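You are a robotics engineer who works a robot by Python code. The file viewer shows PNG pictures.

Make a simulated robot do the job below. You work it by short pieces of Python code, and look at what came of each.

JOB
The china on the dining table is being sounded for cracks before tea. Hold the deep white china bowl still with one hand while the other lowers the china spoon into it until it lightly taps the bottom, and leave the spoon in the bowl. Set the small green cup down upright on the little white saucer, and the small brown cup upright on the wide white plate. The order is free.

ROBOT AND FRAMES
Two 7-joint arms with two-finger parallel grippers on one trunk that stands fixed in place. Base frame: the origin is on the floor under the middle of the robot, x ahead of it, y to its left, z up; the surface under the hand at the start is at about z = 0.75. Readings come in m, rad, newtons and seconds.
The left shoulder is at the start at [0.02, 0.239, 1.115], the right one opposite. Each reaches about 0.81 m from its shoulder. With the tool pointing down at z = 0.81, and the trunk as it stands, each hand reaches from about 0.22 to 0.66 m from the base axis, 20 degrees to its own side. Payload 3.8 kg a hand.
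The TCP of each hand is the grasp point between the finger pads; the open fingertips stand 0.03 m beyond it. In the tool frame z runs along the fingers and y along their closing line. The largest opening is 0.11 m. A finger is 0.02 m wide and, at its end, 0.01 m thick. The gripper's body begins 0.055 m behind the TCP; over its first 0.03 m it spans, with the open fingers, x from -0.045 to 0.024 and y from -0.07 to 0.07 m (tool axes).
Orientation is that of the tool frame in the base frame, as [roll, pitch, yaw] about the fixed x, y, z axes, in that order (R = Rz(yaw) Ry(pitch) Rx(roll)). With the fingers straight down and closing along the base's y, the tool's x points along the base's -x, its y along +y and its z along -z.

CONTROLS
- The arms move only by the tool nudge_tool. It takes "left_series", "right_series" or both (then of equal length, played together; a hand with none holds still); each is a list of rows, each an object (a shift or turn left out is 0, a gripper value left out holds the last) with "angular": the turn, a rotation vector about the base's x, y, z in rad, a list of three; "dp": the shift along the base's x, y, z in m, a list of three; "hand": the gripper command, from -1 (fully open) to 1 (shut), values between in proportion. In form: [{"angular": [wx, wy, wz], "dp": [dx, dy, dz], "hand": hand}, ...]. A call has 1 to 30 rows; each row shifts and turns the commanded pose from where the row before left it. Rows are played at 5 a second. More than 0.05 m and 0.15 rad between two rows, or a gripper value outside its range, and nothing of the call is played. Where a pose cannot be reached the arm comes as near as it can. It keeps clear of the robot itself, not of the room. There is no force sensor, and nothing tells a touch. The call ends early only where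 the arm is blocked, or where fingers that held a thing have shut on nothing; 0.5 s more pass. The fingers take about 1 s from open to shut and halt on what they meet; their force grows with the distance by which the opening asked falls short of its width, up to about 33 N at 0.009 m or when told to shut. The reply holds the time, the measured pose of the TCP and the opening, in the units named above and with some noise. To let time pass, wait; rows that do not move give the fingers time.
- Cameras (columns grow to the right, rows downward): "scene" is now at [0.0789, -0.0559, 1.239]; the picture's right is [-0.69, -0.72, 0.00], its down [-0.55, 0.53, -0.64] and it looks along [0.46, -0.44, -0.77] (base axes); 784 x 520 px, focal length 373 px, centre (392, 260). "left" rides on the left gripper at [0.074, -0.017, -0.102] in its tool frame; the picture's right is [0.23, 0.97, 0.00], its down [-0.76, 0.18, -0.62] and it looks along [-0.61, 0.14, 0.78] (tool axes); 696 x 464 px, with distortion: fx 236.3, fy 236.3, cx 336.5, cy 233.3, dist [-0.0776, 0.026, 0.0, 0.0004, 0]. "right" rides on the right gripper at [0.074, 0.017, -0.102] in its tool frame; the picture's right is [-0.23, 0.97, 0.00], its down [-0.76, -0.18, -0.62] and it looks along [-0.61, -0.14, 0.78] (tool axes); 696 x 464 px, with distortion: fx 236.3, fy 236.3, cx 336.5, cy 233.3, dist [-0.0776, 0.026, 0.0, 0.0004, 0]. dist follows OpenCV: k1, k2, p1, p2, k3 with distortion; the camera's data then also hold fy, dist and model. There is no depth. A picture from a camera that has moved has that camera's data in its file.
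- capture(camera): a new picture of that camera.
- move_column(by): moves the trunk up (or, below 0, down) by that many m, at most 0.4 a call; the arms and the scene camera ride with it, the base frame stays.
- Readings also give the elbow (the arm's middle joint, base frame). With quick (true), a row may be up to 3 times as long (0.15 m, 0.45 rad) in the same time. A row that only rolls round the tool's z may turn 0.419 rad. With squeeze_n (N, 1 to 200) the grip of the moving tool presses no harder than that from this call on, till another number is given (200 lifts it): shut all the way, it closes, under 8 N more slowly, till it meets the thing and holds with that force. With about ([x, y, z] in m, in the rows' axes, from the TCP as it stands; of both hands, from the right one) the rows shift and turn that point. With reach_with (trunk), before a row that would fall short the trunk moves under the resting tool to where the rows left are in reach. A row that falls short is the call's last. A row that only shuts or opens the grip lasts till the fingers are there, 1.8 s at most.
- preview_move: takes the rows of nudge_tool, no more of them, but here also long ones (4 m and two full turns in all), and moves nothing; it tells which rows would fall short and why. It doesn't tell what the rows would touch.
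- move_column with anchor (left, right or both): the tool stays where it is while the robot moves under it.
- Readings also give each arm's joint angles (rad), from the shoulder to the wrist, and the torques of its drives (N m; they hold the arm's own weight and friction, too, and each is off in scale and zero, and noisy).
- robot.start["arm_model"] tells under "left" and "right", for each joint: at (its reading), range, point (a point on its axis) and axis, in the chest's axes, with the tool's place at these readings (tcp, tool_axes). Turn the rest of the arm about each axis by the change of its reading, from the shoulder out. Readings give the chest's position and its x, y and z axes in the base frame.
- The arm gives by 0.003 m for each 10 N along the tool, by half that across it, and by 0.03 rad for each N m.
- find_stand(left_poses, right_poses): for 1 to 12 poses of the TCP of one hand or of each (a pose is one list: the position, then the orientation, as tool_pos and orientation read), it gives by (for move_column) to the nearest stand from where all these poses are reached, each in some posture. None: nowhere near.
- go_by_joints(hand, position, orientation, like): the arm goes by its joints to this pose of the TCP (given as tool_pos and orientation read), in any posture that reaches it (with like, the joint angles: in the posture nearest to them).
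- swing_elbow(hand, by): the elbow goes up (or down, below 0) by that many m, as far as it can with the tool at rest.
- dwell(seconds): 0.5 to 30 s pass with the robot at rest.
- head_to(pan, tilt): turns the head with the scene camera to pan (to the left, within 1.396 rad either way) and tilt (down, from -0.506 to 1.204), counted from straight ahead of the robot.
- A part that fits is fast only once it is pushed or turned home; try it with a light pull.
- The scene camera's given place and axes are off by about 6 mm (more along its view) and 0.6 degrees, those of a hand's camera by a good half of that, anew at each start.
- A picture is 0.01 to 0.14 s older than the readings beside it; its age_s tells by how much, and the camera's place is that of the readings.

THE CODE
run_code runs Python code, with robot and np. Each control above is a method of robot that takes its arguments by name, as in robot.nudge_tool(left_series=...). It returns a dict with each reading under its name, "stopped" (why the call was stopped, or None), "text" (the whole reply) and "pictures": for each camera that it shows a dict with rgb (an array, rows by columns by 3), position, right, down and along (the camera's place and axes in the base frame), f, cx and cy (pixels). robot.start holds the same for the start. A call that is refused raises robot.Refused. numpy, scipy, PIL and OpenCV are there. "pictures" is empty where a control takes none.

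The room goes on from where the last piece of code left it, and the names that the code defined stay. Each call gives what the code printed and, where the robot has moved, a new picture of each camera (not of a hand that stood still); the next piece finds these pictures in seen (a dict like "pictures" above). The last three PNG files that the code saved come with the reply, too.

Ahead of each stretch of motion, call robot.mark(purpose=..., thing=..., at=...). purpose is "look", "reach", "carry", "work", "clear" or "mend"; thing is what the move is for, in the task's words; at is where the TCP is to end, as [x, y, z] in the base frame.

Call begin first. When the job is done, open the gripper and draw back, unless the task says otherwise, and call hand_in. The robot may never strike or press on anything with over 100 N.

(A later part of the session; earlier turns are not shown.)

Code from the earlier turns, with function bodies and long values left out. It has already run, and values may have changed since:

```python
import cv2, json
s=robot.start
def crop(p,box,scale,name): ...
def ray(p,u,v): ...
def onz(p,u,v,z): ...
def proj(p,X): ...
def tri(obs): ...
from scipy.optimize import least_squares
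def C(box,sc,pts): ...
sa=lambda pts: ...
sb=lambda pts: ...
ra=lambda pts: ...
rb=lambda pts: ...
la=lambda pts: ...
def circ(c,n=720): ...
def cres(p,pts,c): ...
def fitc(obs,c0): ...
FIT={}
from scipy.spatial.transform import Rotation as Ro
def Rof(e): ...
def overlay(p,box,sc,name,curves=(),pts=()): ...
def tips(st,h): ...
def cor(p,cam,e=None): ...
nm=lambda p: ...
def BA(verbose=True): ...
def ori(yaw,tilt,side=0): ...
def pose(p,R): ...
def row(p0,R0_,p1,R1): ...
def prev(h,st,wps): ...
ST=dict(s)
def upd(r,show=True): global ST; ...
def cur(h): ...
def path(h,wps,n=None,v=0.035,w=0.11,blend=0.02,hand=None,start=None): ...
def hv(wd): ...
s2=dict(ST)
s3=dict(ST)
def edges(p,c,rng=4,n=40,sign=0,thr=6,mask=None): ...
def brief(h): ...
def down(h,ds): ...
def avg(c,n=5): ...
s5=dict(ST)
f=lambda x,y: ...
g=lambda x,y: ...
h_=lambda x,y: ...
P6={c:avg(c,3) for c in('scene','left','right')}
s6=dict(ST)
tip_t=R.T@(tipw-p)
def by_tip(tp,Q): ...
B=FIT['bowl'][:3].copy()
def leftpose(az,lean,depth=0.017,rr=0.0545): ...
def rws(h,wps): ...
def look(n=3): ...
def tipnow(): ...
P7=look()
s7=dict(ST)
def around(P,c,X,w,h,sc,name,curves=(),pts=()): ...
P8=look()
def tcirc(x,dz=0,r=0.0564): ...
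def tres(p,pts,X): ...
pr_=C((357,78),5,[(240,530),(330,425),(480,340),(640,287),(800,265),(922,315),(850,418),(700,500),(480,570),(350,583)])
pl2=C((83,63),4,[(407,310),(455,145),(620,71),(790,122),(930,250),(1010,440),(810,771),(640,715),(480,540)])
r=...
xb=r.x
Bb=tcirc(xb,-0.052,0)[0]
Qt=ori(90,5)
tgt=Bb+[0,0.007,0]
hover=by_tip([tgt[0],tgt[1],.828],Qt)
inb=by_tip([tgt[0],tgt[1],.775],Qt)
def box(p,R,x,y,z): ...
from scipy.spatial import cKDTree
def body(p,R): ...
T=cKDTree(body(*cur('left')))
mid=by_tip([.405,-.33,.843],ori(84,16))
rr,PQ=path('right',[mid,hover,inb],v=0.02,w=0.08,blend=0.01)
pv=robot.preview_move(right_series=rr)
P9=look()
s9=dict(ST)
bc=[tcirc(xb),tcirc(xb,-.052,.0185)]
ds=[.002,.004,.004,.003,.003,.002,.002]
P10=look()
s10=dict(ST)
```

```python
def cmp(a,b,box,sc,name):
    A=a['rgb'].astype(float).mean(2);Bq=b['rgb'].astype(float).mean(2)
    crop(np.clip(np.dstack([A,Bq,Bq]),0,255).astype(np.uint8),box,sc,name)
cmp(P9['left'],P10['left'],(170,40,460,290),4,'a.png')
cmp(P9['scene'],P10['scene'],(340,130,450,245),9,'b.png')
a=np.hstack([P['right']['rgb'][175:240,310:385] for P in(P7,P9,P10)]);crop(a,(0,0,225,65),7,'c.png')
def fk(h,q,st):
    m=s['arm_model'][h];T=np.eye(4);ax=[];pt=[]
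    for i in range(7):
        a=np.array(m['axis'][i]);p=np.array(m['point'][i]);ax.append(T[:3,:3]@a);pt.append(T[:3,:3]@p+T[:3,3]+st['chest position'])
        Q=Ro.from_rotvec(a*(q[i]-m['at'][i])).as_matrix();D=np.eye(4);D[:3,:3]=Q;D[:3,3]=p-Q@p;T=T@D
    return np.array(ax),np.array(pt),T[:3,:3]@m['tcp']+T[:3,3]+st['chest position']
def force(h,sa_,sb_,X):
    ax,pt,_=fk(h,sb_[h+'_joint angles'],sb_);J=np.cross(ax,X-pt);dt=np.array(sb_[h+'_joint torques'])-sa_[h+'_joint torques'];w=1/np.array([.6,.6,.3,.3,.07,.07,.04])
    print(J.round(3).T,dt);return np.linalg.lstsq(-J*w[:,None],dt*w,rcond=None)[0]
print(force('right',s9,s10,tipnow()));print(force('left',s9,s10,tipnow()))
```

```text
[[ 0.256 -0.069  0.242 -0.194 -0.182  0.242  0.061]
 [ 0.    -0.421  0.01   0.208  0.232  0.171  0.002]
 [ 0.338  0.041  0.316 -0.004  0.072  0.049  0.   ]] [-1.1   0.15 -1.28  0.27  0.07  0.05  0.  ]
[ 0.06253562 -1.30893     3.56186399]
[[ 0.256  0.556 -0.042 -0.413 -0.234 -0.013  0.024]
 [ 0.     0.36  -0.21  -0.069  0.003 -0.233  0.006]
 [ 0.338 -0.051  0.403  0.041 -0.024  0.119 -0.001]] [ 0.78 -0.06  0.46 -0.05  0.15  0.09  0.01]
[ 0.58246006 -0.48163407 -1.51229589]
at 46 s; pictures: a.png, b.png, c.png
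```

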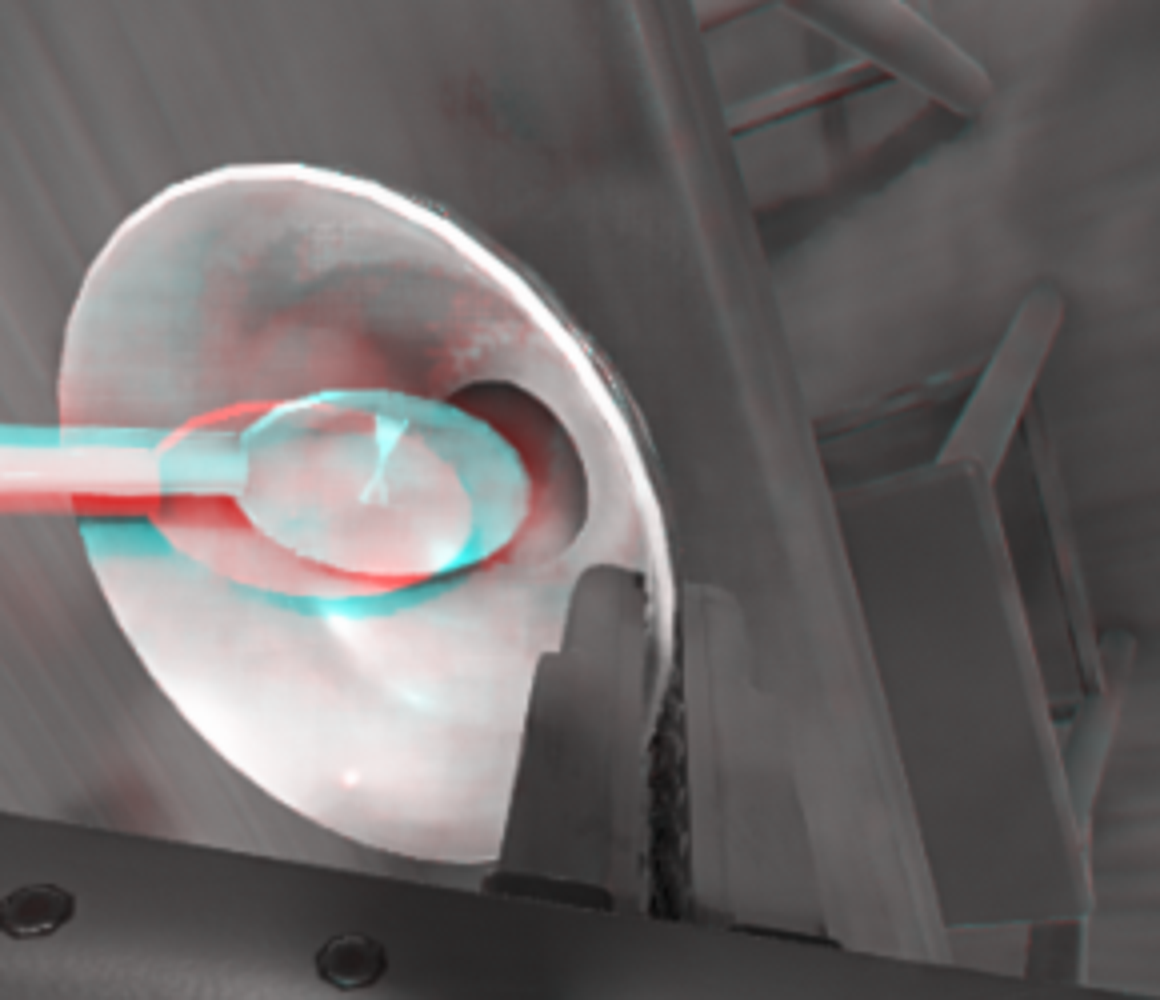

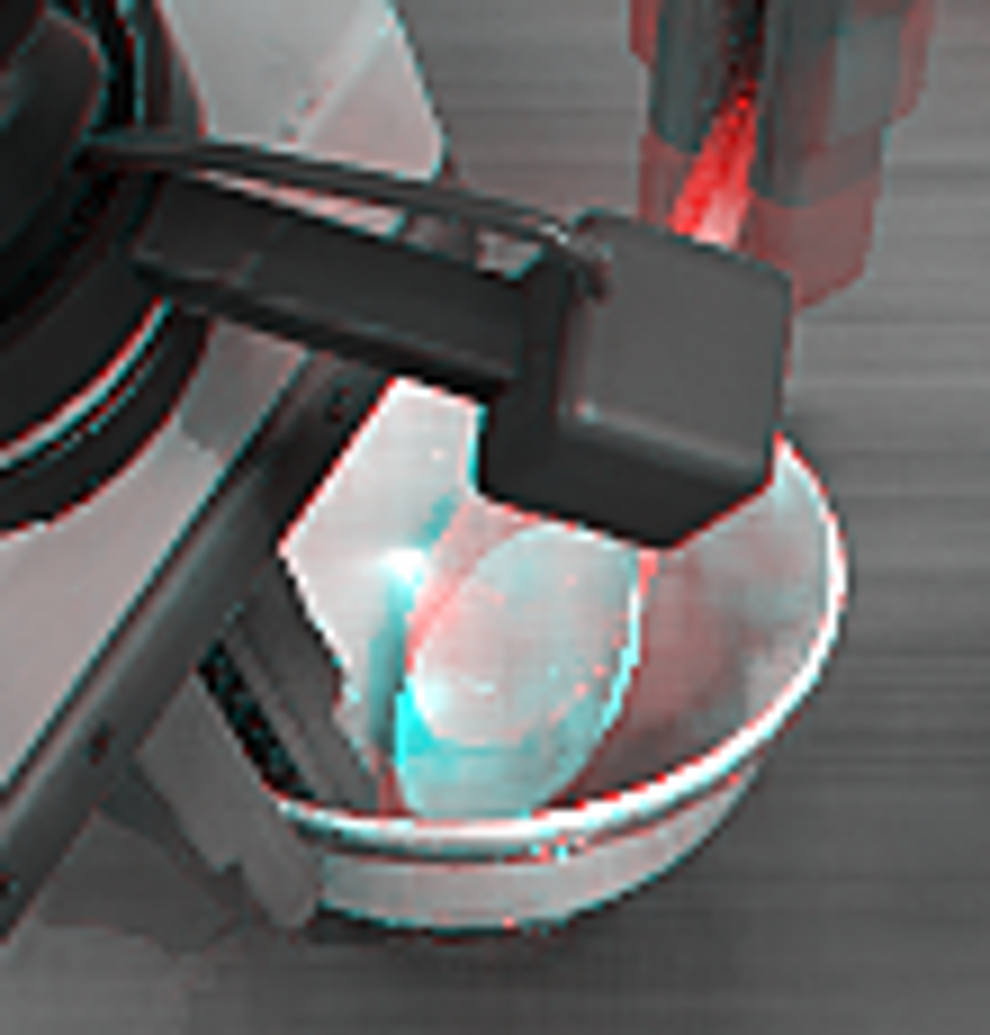

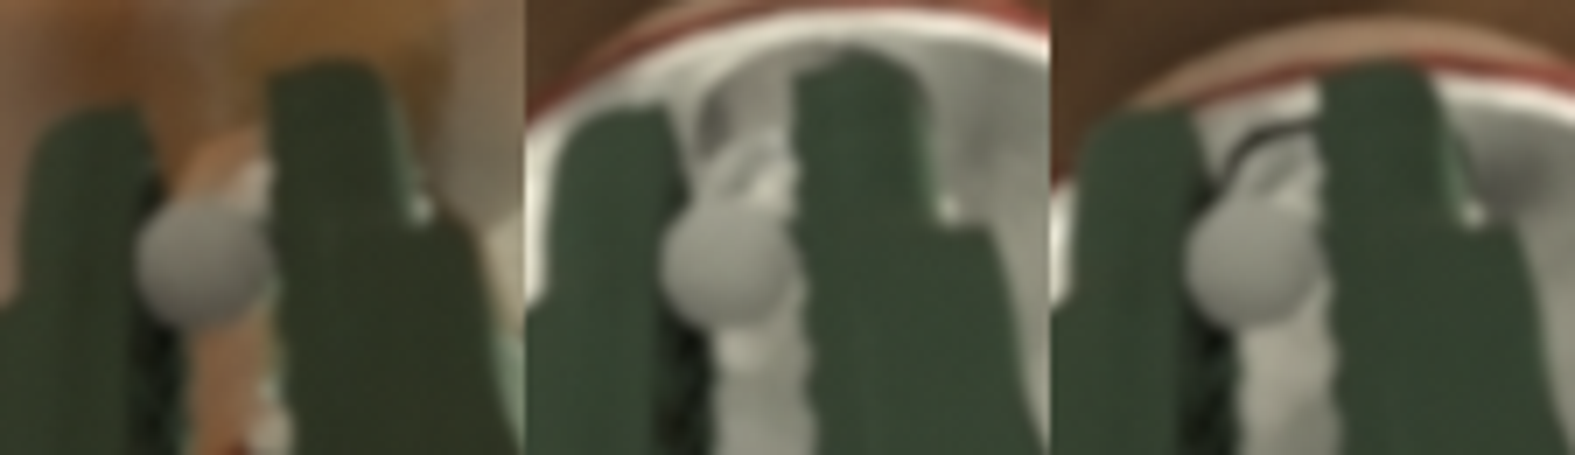

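```python
p,R=cur('right');ab=tipnow()-p
an=np.radians([.8,1.6,1.8,1.5,.9])
endp=tipnow()-Ro.from_rotvec([an.sum(),0,0]).as_matrix()@ab
robot.mark(purpose='carry',thing='china spoon',at=list(map(float,endp)))
upd(robot.nudge_tool(right_series=[{'angular':[float(a),0,0],'dp':[0,0,.0003]} for a in an],about=list(map(float,ab))),False);brief('right');brief('left');print(tipnow())
P11=look(1);around(P11,'left',B,150,110,4,'a.png',bc,[tipnow()])
robot.mark(purpose='clear',thing='china spoon',at=list(map(float,endp)))
upd(robot.nudge_tool(right_series=[{'hand':hv(0.014)},{'hand':hv(0.04)}]),False);brief('right');brief('left')
P12=look(1);around(P12,'left',B,150,110,4,'b.png',bc,[tipnow()])
```

```text
47.2 [0.3602, -0.3998, 0.853] [3.138, 0.205, -1.565] 0.0091 [5.57, 10.68, 5.5, 0.92, -0.47, -0.14, -0.06] None
47.2 [0.3483, -0.2722, 0.8159] [-2.75, 0.0, -2.967] 0.0037 [14.4, -0.8, 8.38, 0.0, 0.1, 0.36, -0.07] None
[ 0.35864975 -0.31827226  0.75965074]
a.png (np.int64(104), np.int64(69), np.int64(404), np.int64(289)) 4
47.9 [0.3603, -0.4006, 0.8512] [-3.14, 0.198, -1.569] 0.0404 [6.46, 9.16, 5.99, 2.0, 0.07, 0.01, -0.03] None
47.9 [0.3486, -0.2716, 0.817] [-2.748, -0.001, -2.969] 0.0037 [13.95, -1.38, 8.41, -0.09, -0.04, 0.77, -0.05] None
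b.png (np.int64(103), np.int64(68), np.int64(403), np.int64(288)) 4
at 48 s; pictures: scene, right, a.png, b.png
```

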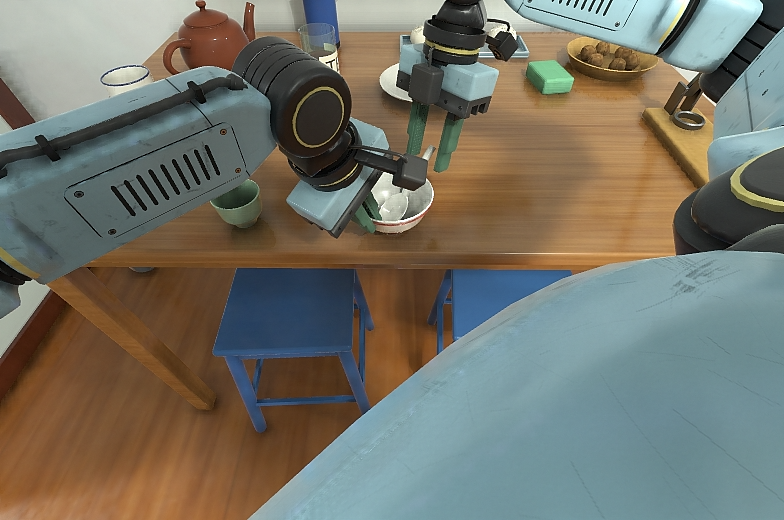

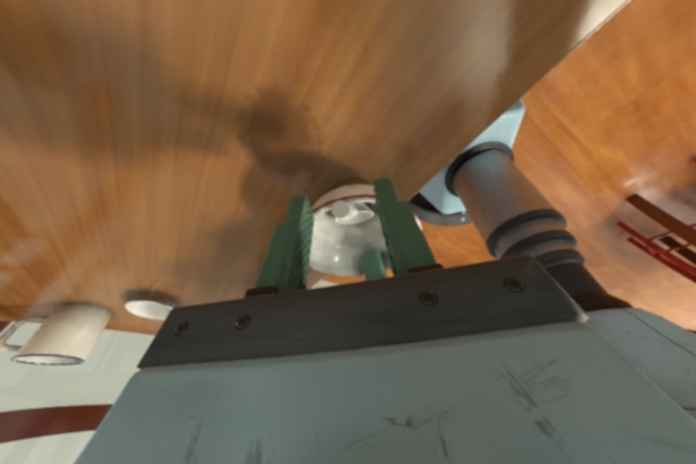

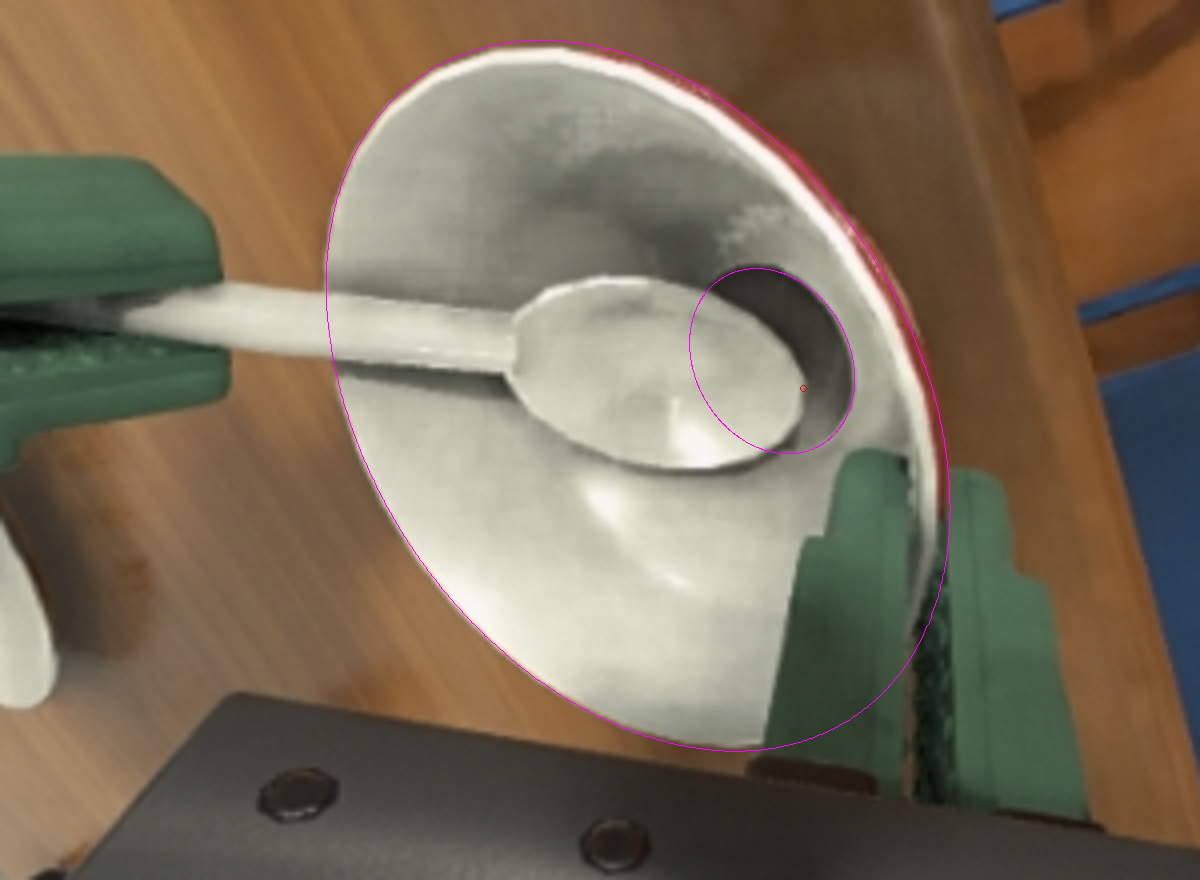

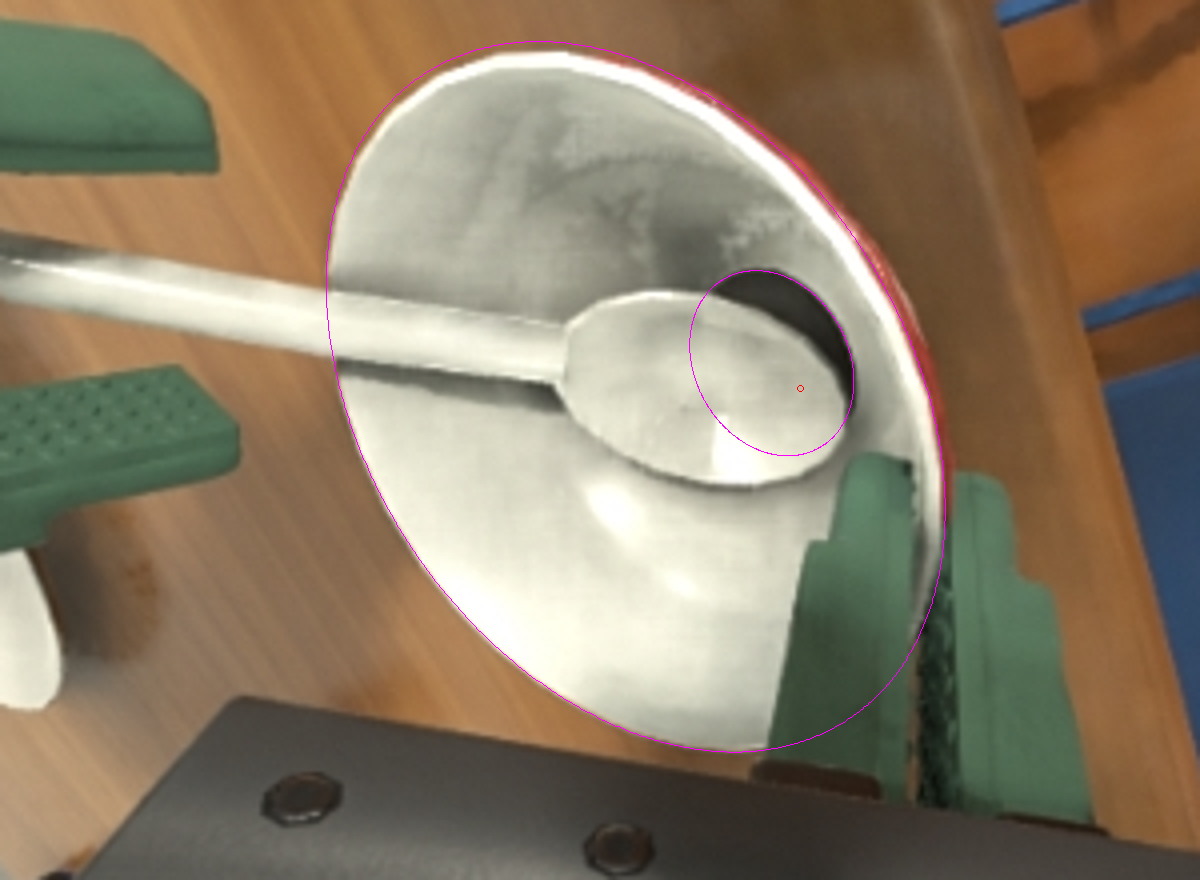

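```python
def fk2(h,q,chest):
    m=s['arm_model'][h];T=np.eye(4);ax=[];pt=[]
    for i in range(7):
        a=np.array(m['axis'][i]);a=a/np.linalg.norm(a);p=np.array(m['point'][i]);ax.append(T[:3,:3]@a);pt.append(T[:3,:3]@p+T[:3,3]+chest)
        Q=Ro.from_rotvec(a*(q[i]-m['at'][i])).as_matrix();D=np.eye(4);D[:3,:3]=Q;D[:3,3]=p-Q@p;T=T@D
    return np.array(ax),np.array(pt),T[:3,:3]@m['tcp']+T[:3,3]+chest,T[:3,:3]@np.array(m['tool_axes']).T
def sim(h,q,chest,PQ):
    q=np.array(q,float);out=[]
    for a,b in PQ:
        for it in range(12):
            ax,pt,p,R=fk2(h,q,chest);J=np.r_[np.cross(ax,p-pt).T,ax.T];e=np.r_[a-p,Ro.from_matrix(b@R.T).as_rotvec()]
            q+=0.4*np.linalg.pinv(J)@e
        out.append((q.copy(),fk2(h,q,chest)[1]))
    return out
def stp(st,h='right'): return np.array(st[h+'_tool_pos']),Rof(st[h+'_orientation'])
for a,b in((s2,s3),(s5,s6),(s6,s7),(s7,s9)):
    _,PQ=path('right',[stp(b)],start=stp(a));o=sim('right',a['right_joint angles'],np.array(a['chest position']),PQ);print(o[-1][1][3].round(3),b['right_elbow'])
G=FIT['green'][:3].copy();Sa=FIT['saucer'][:3].copy()
for yaw in(5,20):
  for up in(0,0.07):
    Qg=ori(yaw,45);Qs_=ori(5,45);gg=G+[0,0,-.018]-.008*Qg[:,2];ps=np.r_[Sa[:2],G[2]+.006]+[0,0,-.018]-.008*Qs_[:,2]
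    p,R=cur('right');_,PQ=path('right',[(gg-.085*Qg[:,2],Qg),(gg,Qg),(gg+[0,0,.04],Qg),(ps+[0,0,.04],Qs_),(ps,Qs_)],start=(p+[0,0,up],R),blend=0)
    o=sim('right',ST['right_joint angles'],np.array(ST['chest position'])+[0,0,up],PQ)
    print(yaw,up)
    for (a,b),(q,pt) in list(zip(PQ,o))[::-4][::-1]: print('  ',a.round(3),'el',pt[3].round(3),pt[4].round(3),'wr',pt[5].round(3),q.round(2))
```

```text
[ 0.063 -0.56   1.002] [0.0636, -0.5589, 0.9977]
[ 0.156 -0.514  0.91 ] [0.1565, -0.5106, 0.908]
[ 0.101 -0.55   0.971] [0.1012, -0.5486, 0.977]
[ 0.111 -0.548  0.982] [0.1106, -0.548, 0.9929]
5 0
   [ 0.361 -0.399  0.851] el [ 0.089 -0.555  0.993] [ 0.185 -0.535  1.007] wr [ 0.36  -0.437  1.037] [ 0.98  1.43 -0.85  1.97  1.72 -1.61 -1.03]
   [ 0.382 -0.349  0.85 ] el [ 0.093 -0.554  0.988] [ 0.186 -0.521  1.001] wr [ 0.347 -0.401  1.03 ] [ 0.95  1.41 -0.85  2.09  1.66 -1.39 -0.6 ]
   [ 0.407 -0.29   0.849] el [ 0.115 -0.546  0.97 ] [ 0.199 -0.494  0.983] wr [ 0.33  -0.343  1.015] [ 0.94  1.32 -0.87  2.23  1.37 -1.23  0.03]
   [ 0.432 -0.232  0.848] el [ 0.166 -0.516  0.929] [ 0.233 -0.444  0.948] wr [ 0.318 -0.267  0.996] [ 0.92  1.1  -0.9   2.33  0.93 -1.34  0.69]
   [ 0.472 -0.184  0.826] el [ 0.218 -0.458  0.881] [ 0.275 -0.379  0.9  ] wr [ 0.338 -0.196  0.96 ] [ 0.9   0.82 -1.    2.24  0.54 -1.51  1.06]
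   [ 0.553 -0.182  0.828] el [ 0.25  -0.428  0.886] [ 0.321 -0.361  0.904] wr [ 0.419 -0.194  0.963] [ 1.    0.7  -1.    1.92  0.58 -1.38  0.92]
   [ 0.69  -0.185  0.832] el [ 0.307 -0.353  0.914] [ 0.399 -0.317  0.922] wr [ 0.556 -0.197  0.966] [ 1.18  0.44 -1.01  1.24  0.67 -1.13  0.61]
   [ 0.735 -0.187  0.793] el [ 0.323 -0.306  0.918] [ 0.42  -0.287  0.91 ] wr [ 0.601 -0.198  0.928] [ 1.21  0.29 -1.02  0.86  0.7  -0.93  0.46]
5 0.07
   [ 0.361 -0.399  0.921] el [ 0.089 -0.555  1.063] [ 0.185 -0.535  1.077] wr [ 0.36  -0.437  1.107] [ 0.98  1.43 -0.85  1.97  1.72 -1.61 -1.03]
   [ 0.382 -0.349  0.903] el [ 0.091 -0.554  1.056] [ 0.185 -0.521  1.063] wr [ 0.347 -0.401  1.083] [ 0.92  1.41 -0.87  2.09  1.63 -1.35 -0.6 ]
   [ 0.407 -0.29   0.883] el [ 0.111 -0.546  1.032] [ 0.196 -0.494  1.035] wr [ 0.33  -0.343  1.049] [ 0.86  1.32 -0.91  2.23  1.29 -1.14  0.03]
   [ 0.432 -0.232  0.863] el [ 0.153 -0.515  0.978] [ 0.223 -0.444  0.982] wr [ 0.318 -0.267  1.011] [ 0.79  1.09 -0.95  2.3   0.77 -1.23  0.7 ]
   [ 0.472 -0.184  0.826] el [ 0.193 -0.453  0.914] [ 0.256 -0.376  0.919] wr [ 0.338 -0.196  0.96 ] [ 0.72  0.8  -1.01  2.17  0.37 -1.37  1.05]
   [ 0.553 -0.182  0.828] el [ 0.231 -0.422  0.92 ] [ 0.307 -0.357  0.924] wr [ 0.419 -0.194  0.963] [ 0.84  0.68 -1.01  1.86  0.45 -1.26  0.92]
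   [ 0.69  -0.185  0.832] el [ 0.296 -0.345  0.951] [ 0.39  -0.311  0.945] wr [ 0.556 -0.197  0.966] [ 1.07  0.41 -1.01  1.17  0.59 -1.    0.62]
   [ 0.735 -0.187  0.793] el [ 0.317 -0.285  0.963] [ 0.414 -0.273  0.94 ] wr [ 0.601 -0.198  0.928] [ 1.13  0.22 -1.02  0.7   0.66 -0.77  0.43]
20 0
   [ 0.372 -0.377  0.851] el [ 0.092 -0.554  0.991] [ 0.187 -0.53   1.004] wr [ 0.357 -0.425  1.034] [ 0.97  1.42 -0.85  2.    1.72 -1.52 -0.87]
   [ 0.402 -0.314  0.849] el [ 0.105 -0.55   0.978] [ 0.195 -0.51   0.99 ] wr [ 0.346 -0.377  1.02 ] [ 0.94  1.36 -0.85  2.13  1.57 -1.26 -0.34]
   [ 0.432 -0.251  0.848] el [ 0.139 -0.533  0.948] [ 0.218 -0.473  0.962] wr [ 0.333 -0.311  0.999] [ 0.91  1.21 -0.88  2.25  1.18 -1.16  0.32]
   [ 0.476 -0.195  0.824] el [ 0.192 -0.486  0.894] [ 0.26  -0.415  0.909] wr [ 0.35  -0.241  0.959] [ 0.87  0.94 -0.94  2.2   0.73 -1.23  0.77]
   [ 0.555 -0.183  0.828] el [ 0.239 -0.444  0.89 ] [ 0.315 -0.382  0.906] wr [ 0.426 -0.223  0.963] [ 0.98  0.76 -0.97  1.9   0.74 -1.23  0.68]
   [ 0.691 -0.186  0.832] el [ 0.305 -0.356  0.912] [ 0.398 -0.32   0.92 ] wr [ 0.557 -0.204  0.966] [ 1.17  0.44 -0.99  1.24  0.71 -1.11  0.54]
   [ 0.735 -0.187  0.793] el [ 0.322 -0.306  0.917] [ 0.42  -0.286  0.909] wr [ 0.601 -0.198  0.928] [ 1.2   0.28 -1.01  0.86  0.69 -0.93  0.46]
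20 0.07
   [ 0.372 -0.377  0.912] el [ 0.091 -0.554  1.06 ] [ 0.187 -0.53   1.07 ] wr [ 0.357 -0.425  1.096] [ 0.95  1.42 -0.86  2.01  1.71 -1.5  -0.88]
   [ 0.402 -0.314  0.889] el [ 0.102 -0.55   1.042] [ 0.193 -0.51   1.045] wr [ 0.346 -0.377  1.059] [ 0.88  1.36 -0.89  2.13  1.52 -1.18 -0.35]
   [ 0.432 -0.251  0.865] el [ 0.132 -0.532  1.001] [ 0.212 -0.473  1.001] wr [ 0.333 -0.311  1.016] [ 0.79  1.2  -0.93  2.23  1.05 -1.04  0.32]
   [ 0.476 -0.195  0.824] el [ 0.173 -0.481  0.932] [ 0.246 -0.412  0.931] wr [ 0.35  -0.241  0.959] [ 0.7   0.92 -0.97  2.13  0.57 -1.1   0.77]
   [ 0.555 -0.183  0.828] el [ 0.222 -0.438  0.926] [ 0.302 -0.379  0.929] wr [ 0.426 -0.223  0.963] [ 0.84  0.74 -0.98  1.84  0.61 -1.1   0.68]
   [ 0.691 -0.186  0.832] el [ 0.295 -0.346  0.949] [ 0.389 -0.314  0.944] wr [ 0.557 -0.204  0.966] [ 1.06  0.41 -0.99  1.17  0.63 -0.98  0.54]
   [ 0.735 -0.187  0.793] el [ 0.317 -0.284  0.961] [ 0.413 -0.272  0.939] wr [ 0.601 -0.198  0.928] [ 1.12  0.22 -1.    0.7   0.65 -0.77  0.42]
at 48 s; pictures: none, as the robot has not moved
```

```python
pL,QL=cur('left')
robot.mark(purpose='clear',thing='deep white china bowl',at=list(map(float,pL+[0,0,.08])))
upd(robot.nudge_tool(left_series=[{'hand':hv(0.046)}]),False);brief('left')
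if ST['left_grip_width']>0.042:
    upd(robot.move_column(by=0.08))
```

```text
48.7 [0.3476, -0.2708, 0.8168] [-2.744, 0.001, -2.97] 0.0464 [13.02, -0.71, 7.89, 0.29, -0.04, 0.58, -0.01] None
time_s: 50.2
left_tool_pos: [0.3492, -0.271, 0.8953]
left_orientation: [-2.744, 0.001, -2.97]
left_grip_width: 0.0464
left_joint angles: [1.492, -0.353, -1.569, 1.237, 1.41, -1.185, 1.778]
left_joint torques: [13.97, -0.3, 8.08, 0.35, 0.06, 0.46, -0.01]
left_elbow: [0.3131, 0.1004, 1.072]
right_tool_pos: [0.361, -0.4009, 0.9318]
right_orientation: [3.141, 0.199, -1.571]
right_grip_width: 0.0404
right_joint angles: [0.972, 1.422, -0.845, 1.958, 1.719, -1.628, -1.051]
right_joint torques: [6.57, 9.03, 6.24, 2.09, 0.18, -0.02, 0.0]
right_elbow: [0.0912, -0.5557, 1.0738]
trunk travel left (down, up): [-0.193, 0.377]
chest position: [-0.0009, 0.0004, 1.0956]
chest axes: [[1.0, 0.0, -0.0001], [0.0, 1.0, 0.0001], [0.0001, -0.0001, 1.0]]
head pan, tilt: [-0.768, 0.878]
at 50 s; pictures: scene, right, left
```

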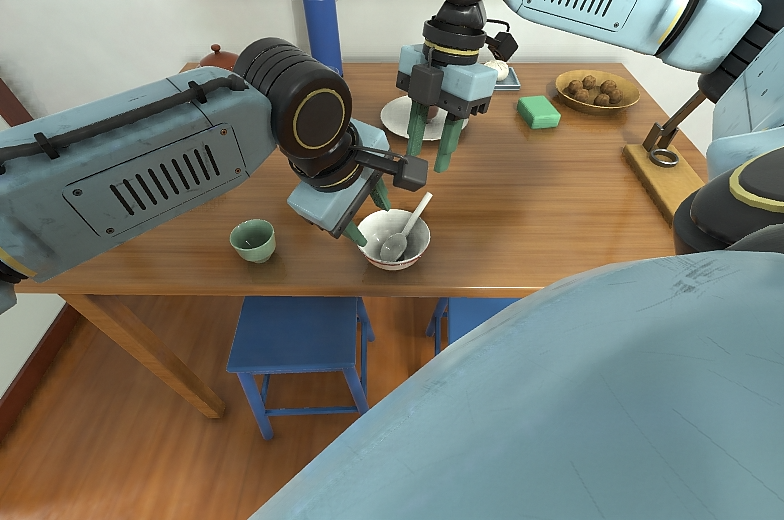

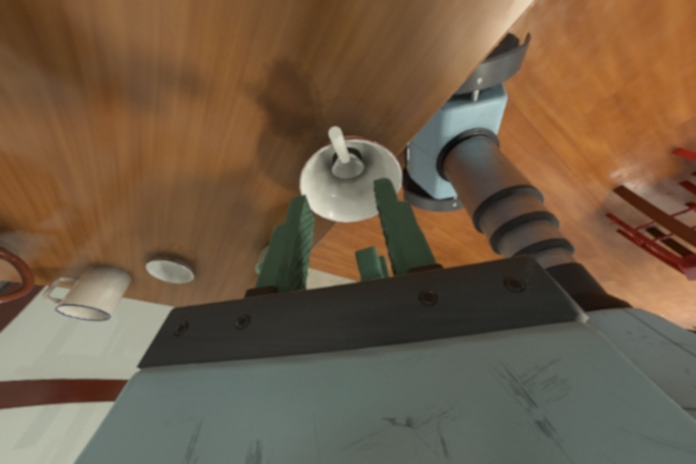

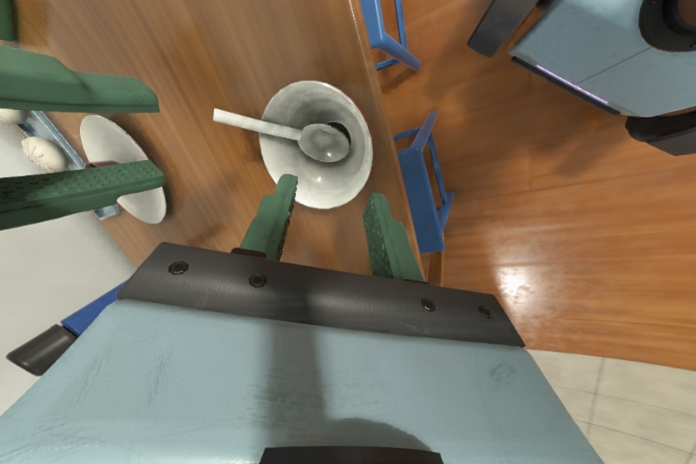

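```python
Qg=ori(12,45);gg=G+[0,0,-.018]-.023*Qg[:,2];preg=gg-.075*Qg[:,2]
pL,QL=cur('left')
lr,LP=path('left',[([.35,.13,.99],QL)],n=15,hand=(3,-1))
rr,RP=path('right',[([.425,-.245,.90],ori(32,36)),(preg,Qg)],n=17,hand=(4,-1))
z3=[{'dp':[0,0,0]}]*2
lr=lr+z3+z3;rr=z3+rr;LP=LP+[LP[-1]]*4;RP=[RP[0]]*2+RP
print([round(float(cKDTree(body(*l)).query(body(*r_))[0].min()),3) for l,r_ in zip(LP,RP)])
ob=np.r_[circ(FIT['bowl']),np.linspace([.36,-.38,.81],[.36,-.42,.838],10)]
print([round(float(cKDTree(ob).query(body(*r_))[0].min()),3) for r_ in RP])
robot.mark(purpose='reach',thing='small green cup',at=list(map(float,gg)))
pv=robot.preview_move(right_series=rr,left_series=lr);print(pv['text'])
if 'every row' in pv['text']:
    upd(robot.nudge_tool(right_series=rr,left_series=lr))
    P13=look();s13=dict(ST)
    around(P13,'right',G,90,80,6,'a.png',[circ(FIT['green']),circ(FIT['saucer'])])
```

```text
[0.058, 0.062, 0.077, 0.103, 0.127, 0.145, 0.159, 0.175, 0.192, 0.21, 0.229, 0.248, 0.265, 0.279, 0.282, 0.273, 0.26, 0.25, 0.243, 0.241]
[0.064, 0.064, 0.064, 0.064, 0.066, 0.071, 0.078, 0.083, 0.08, 0.077, 0.072, 0.071, 0.074, 0.078, 0.082, 0.084, 0.066, 0.049, 0.042, 0.041]
every row is in reach
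time_s: 54.3
left_tool_pos: [0.3482, 0.1281, 0.9914]
left_orientation: [-2.744, 0.001, -2.965]
left_grip_width: 0.1099
left_joint angles: [1.59, 0.918, -1.34, 2.238, 1.756, -1.36, 1.51]
left_joint torques: [11.6, -0.16, 7.39, -1.51, 0.08, 0.58, -0.05]
left_elbow: [0.2394, 0.4751, 1.1079]
right_tool_pos: [0.4472, -0.1955, 0.8503]
right_orientation: [3.137, 0.782, -2.931]
right_grip_width: 0.11
right_joint angles: [0.719, 0.935, -0.998, 2.265, 0.471, -1.271, 0.977]
right_joint torques: [7.49, 6.0, 5.21, 4.04, -0.44, 0.41, -0.06]
right_elbow: [0.1695, -0.4826, 0.9483]
left joints allow a turn about the tool's z of: [4.538, -1.571]
right joints allow a turn about the tool's z of: [3.491, -4.887]
trunk travel left (down, up): [-0.193, 0.377]
chest position: [-0.0003, 0.0009, 1.0975]
chest axes: [[1.0, 0.0, -0.0001], [0.0, 1.0, -0.0001], [0.0001, 0.0001, 1.0]]
head pan, tilt: [-0.768, 0.878]
a.png (np.int64(256), np.int64(101), np.int64(436), np.int64(261)) 6
at 54 s; pictures: scene, right, left, a.png
```

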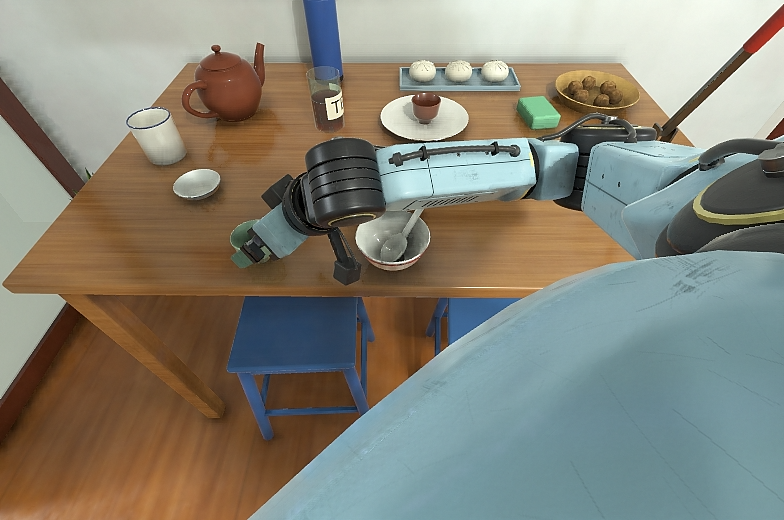

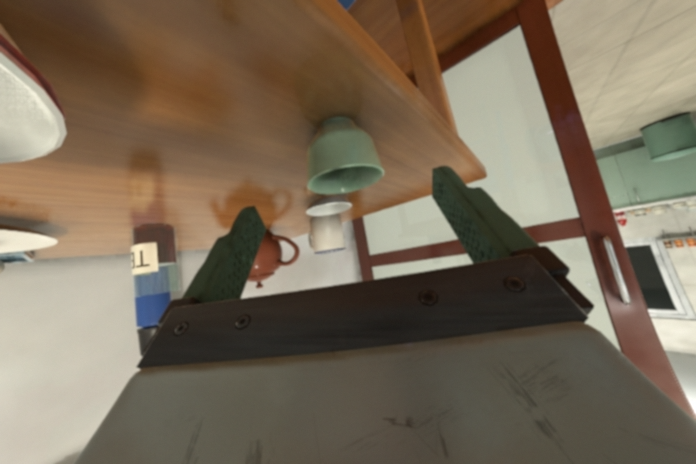

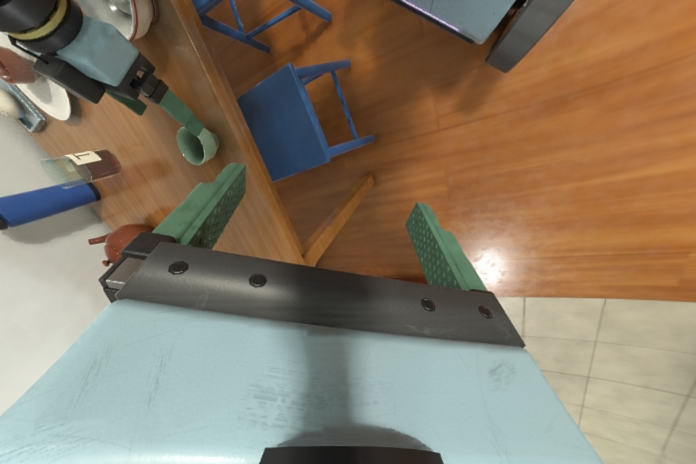

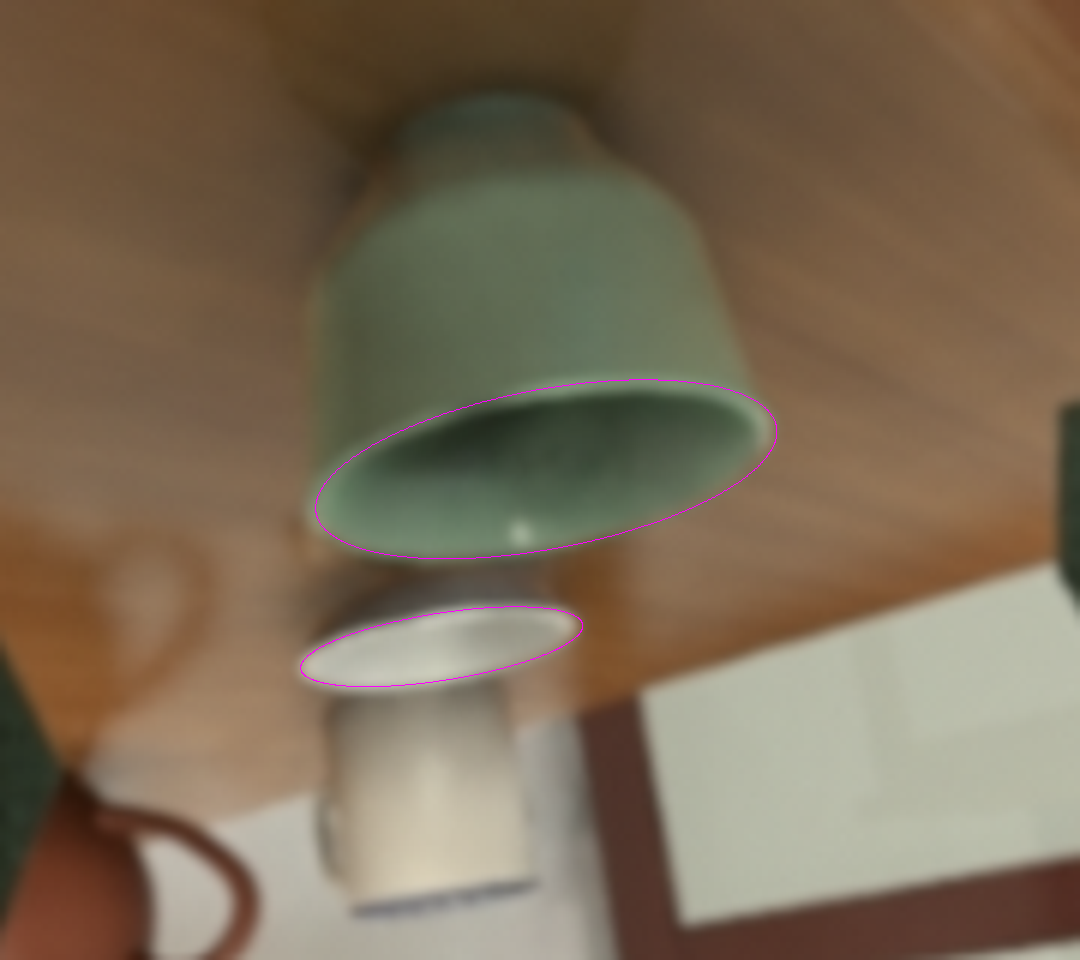

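```python
G=G+[0,-.0005,.0005];gg=G+[0,0,-.018]-.023*Qg[:,2]
rows,PQ=path('right',[(gg,Qg)],v=0.025)
upd(robot.nudge_tool(right_series=rows),False);brief('right');print(gg)
if np.linalg.norm(cur('right')[0]-gg)<0.005:
    upd(robot.nudge_tool(right_series=[{'hand':hv(0.056)}]))
P14=look(2);s14=dict(ST)
overlay(cor(P14['right'],'right'),(220,110,470,290),5,'a.png',curves=[circ(FIT['green'])],pts=tips(ST,'right'))
around(P6,'right',Sa,50,35,10,'b.png',[circ(FIT['saucer']),circ([*Sa[:2],.75,.022])])
around(P9,'right',Sa,50,35,10,'c.png',[circ(FIT['saucer'])])
```

```text
56.0 [0.5012, -0.1843, 0.7987] [-3.131, 0.785, -2.928] 0.11 [9.04, 4.33, 5.37, 4.72, -0.46, 0.39, -0.04] None
[ 0.50050716 -0.18422546  0.79828968]
time_s: 57.1
left_tool_pos: [0.3482, 0.128, 0.9914]
left_orientation: [-2.744, 0.001, -2.965]
left_grip_width: 0.1099
left_joint angles: [1.59, 0.918, -1.34, 2.238, 1.756, -1.36, 1.51]
left_joint torques: [11.53, 0.3, 7.38, -1.43, 0.08, 0.56, -0.03]
left_elbow: [0.2394, 0.4751, 1.1079]
right_tool_pos: [0.5013, -0.1844, 0.799]
right_orientation: [-3.14, 0.793, -2.933]
right_grip_width: 0.0637
right_joint angles: [0.709, 0.794, -1.037, 1.995, 0.393, -1.133, 0.913]
right_joint torques: [8.96, 4.56, 5.51, 4.63, -0.32, 0.49, -0.08]
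right_elbow: [0.1921, -0.4485, 0.9213]
right joints allow a turn about the tool's z of: [3.491, -5.061]
trunk travel left (down, up): [-0.193, 0.377]
chest position: [-0.0004, 0.0008, 1.0975]
chest axes: [[1.0, 0.0, 0.0], [0.0, 1.0, 0.0], [0.0, 0.0, 1.0]]
head pan, tilt: [-0.768, 0.878]
b.png (np.int64(362), np.int64(180), np.int64(462), np.int64(250)) 10
c.png (np.int64(103), np.int64(273), np.int64(203), np.int64(343)) 10
at 57 s; pictures: scene, right, a.png, b.png, c.png
```

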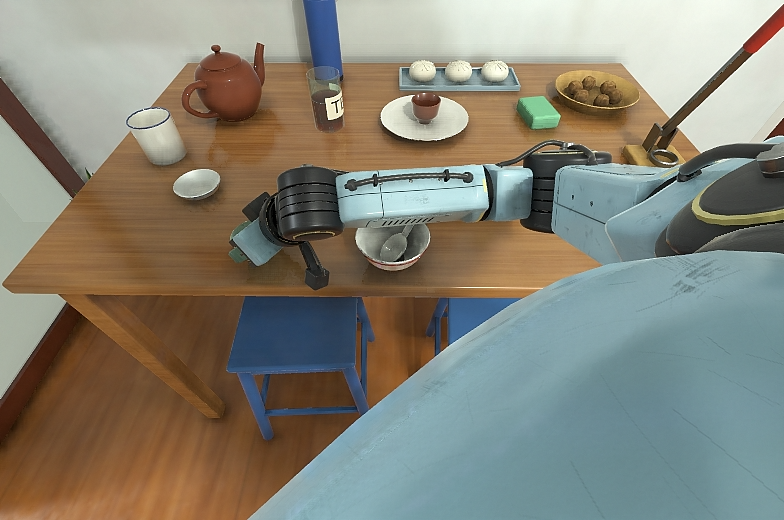

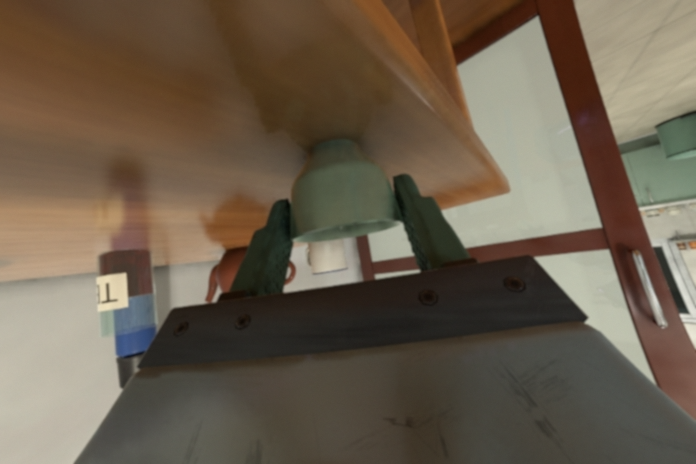

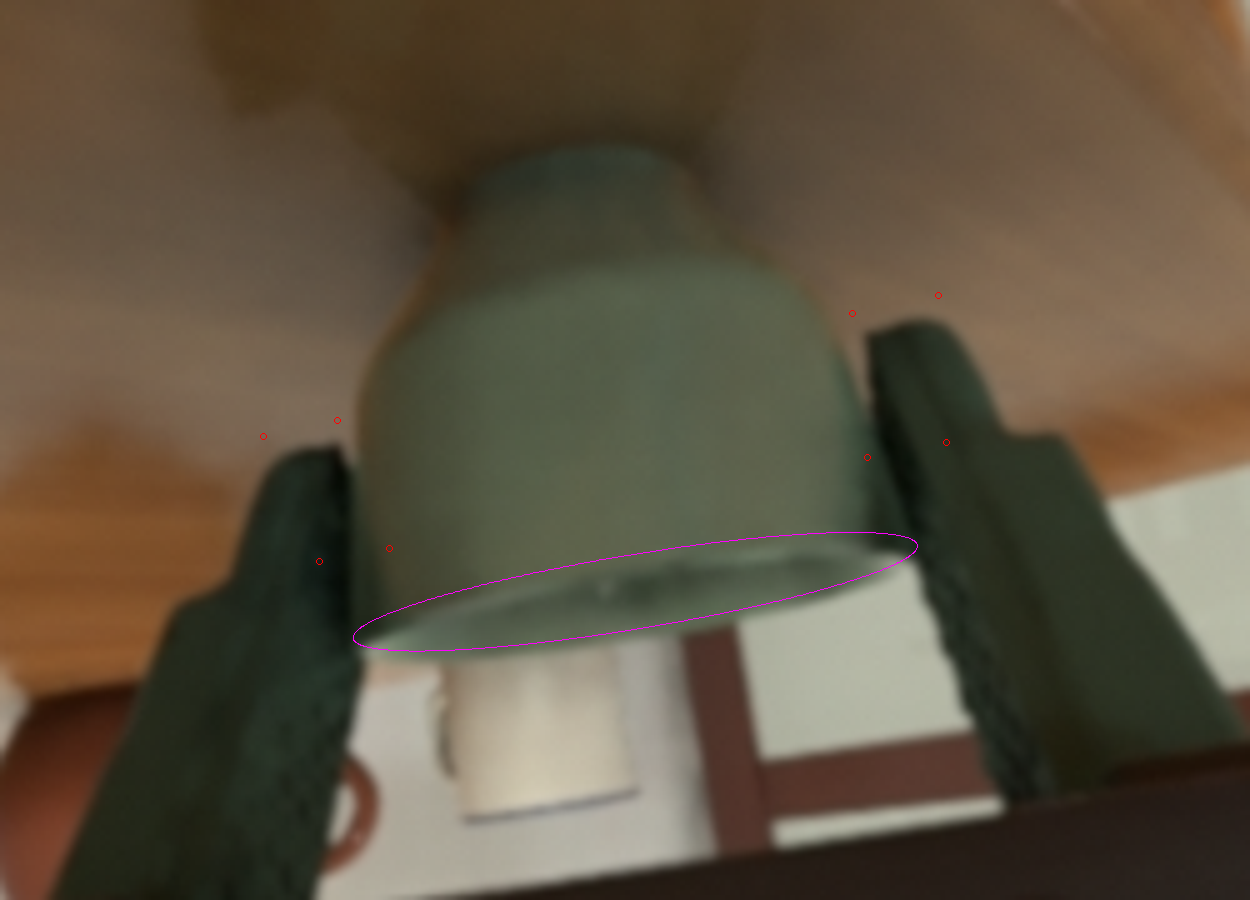

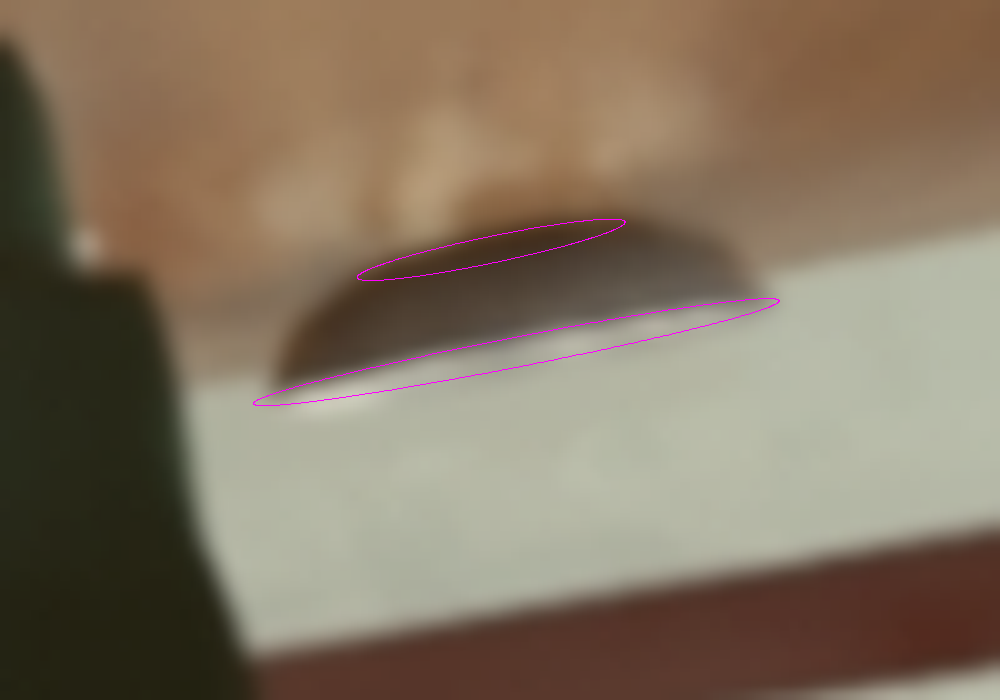

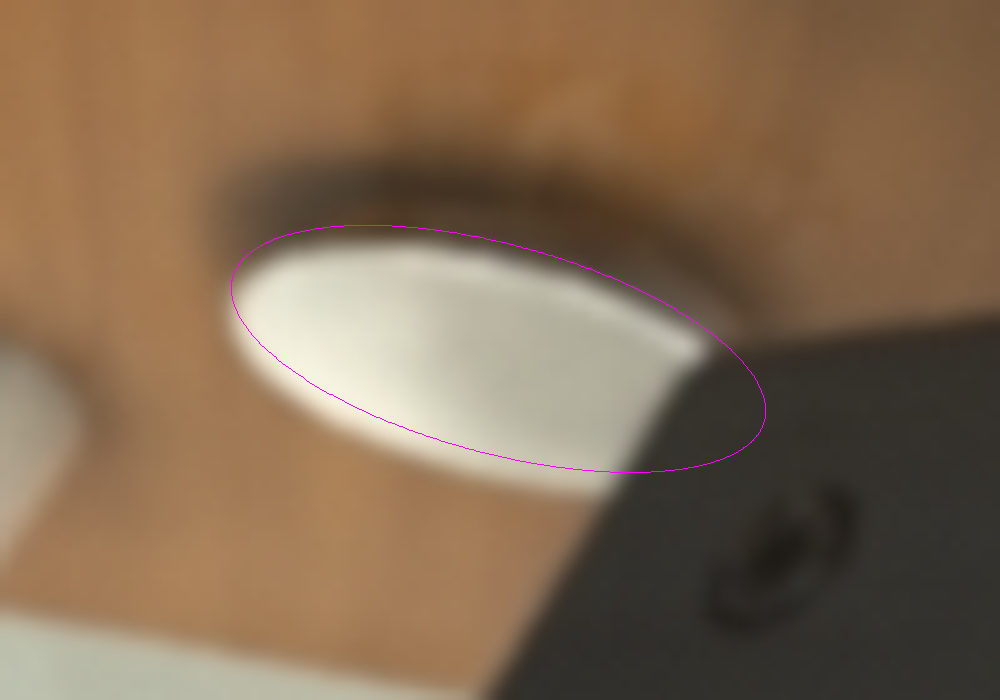

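```python
pg,Rg=cur('right');offg=Rg.T@(G-pg)
Rq=Ro.from_euler('z',-7,degrees=True).as_matrix()@Rg
ps=np.r_[Sa[:2],G[2]]-Rq@offg;print(ps)
robot.mark(purpose='carry',thing='small green cup',at=list(map(float,ps+[0,0,.006])))
rows,PQ=path('right',[(pg+[0.003,0,.018],Rg)],n=4)
upd(robot.nudge_tool(right_series=rows),False);brief('right')
q=robot.capture(camera='right')['pictures']['right'];crop(q,(220,110,470,290),4,'a.png')
tm=P14['right']['rgb'][205:236,305:375];m=cv2.matchTemplate(q['rgb'][165:256,295:385],tm,cv2.TM_CCOEFF_NORMED);_,mx,_,loc=cv2.minMaxLoc(m);print(mx,loc)
if abs(loc[1]-40)<=2 and ST['right_grip_width']>0.062 and not ST['stopped']:
    rows,PQ=path('right',[(pg+[0.04,0,.048],Rg),(ps+[-.025,0,.048],Rq),(ps+[0,0,.024],Rq)],v=0.025,blend=0.012)
    pv=robot.preview_move(right_series=rows);print(len(rows),pv['text'])
    if 'every row' in pv['text']:
        upd(robot.nudge_tool(right_series=rows))
        P15=look(2);s15=dict(ST)
        p,R=cur('right');Gc=p+R@offg
        around(P15,'right',Sa+[0,0,.02],120,100,5,'b.png',[circ(FIT['saucer']),circ([*Gc,.033]),circ([*Gc[:2],Gc[2]-.05,.0145])])
        around(P15,'scene',Sa+[0,0,.02],70,55,8,'c.png',[circ(FIT['saucer']),circ([*Gc,.033])])
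```

```text
[ 0.7252544  -0.18779241  0.799     ]
58.3 [0.5054, -0.1838, 0.8174] [-3.14, 0.793, -2.933] 0.0637 [9.48, 3.74, 5.82, 4.49, -0.43, 0.33, -0.07] None
0.9504163861274719 (10, 40)
13 every row is in reach
time_s: 61.3
left_tool_pos: [0.3483, 0.1281, 0.9914]
left_orientation: [-2.744, 0.001, -2.967]
left_grip_width: 0.1099
left_joint angles: [1.593, 0.918, -1.339, 2.236, 1.759, -1.361, 1.51]
left_joint torques: [11.22, 0.57, 7.27, -1.62, 0.09, 0.54, -0.05]
left_elbow: [0.2372, 0.4765, 1.1081]
right_tool_pos: [0.7235, -0.187, 0.8214]
right_orientation: [-3.134, 0.79, -3.05]
right_grip_width: 0.0637
right_joint angles: [1.11, 0.286, -1.005, 0.871, 0.618, -0.857, 0.496]
right_joint torques: [15.32, 0.04, 3.81, 5.18, -0.33, 0.58, 0.01]
right_elbow: [0.3095, -0.3068, 0.9724]
right joints allow a turn about the tool's z of: [3.491, -3.84]
trunk travel left (down, up): [-0.193, 0.377]
chest position: [-0.0004, 0.0012, 1.0942]
chest axes: [[1.0, 0.0, -0.0001], [0.0, 1.0, -0.0001], [0.0001, 0.0001, 1.0]]
head pan, tilt: [-0.768, 0.878]
b.png (np.int64(217), np.int64(78), np.int64(457), np.int64(278)) 5
c.png (np.int64(122), np.int64(118), np.int64(262), np.int64(228)) 8
at 61 s; pictures: scene, right, a.png, b.png, c.png
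```

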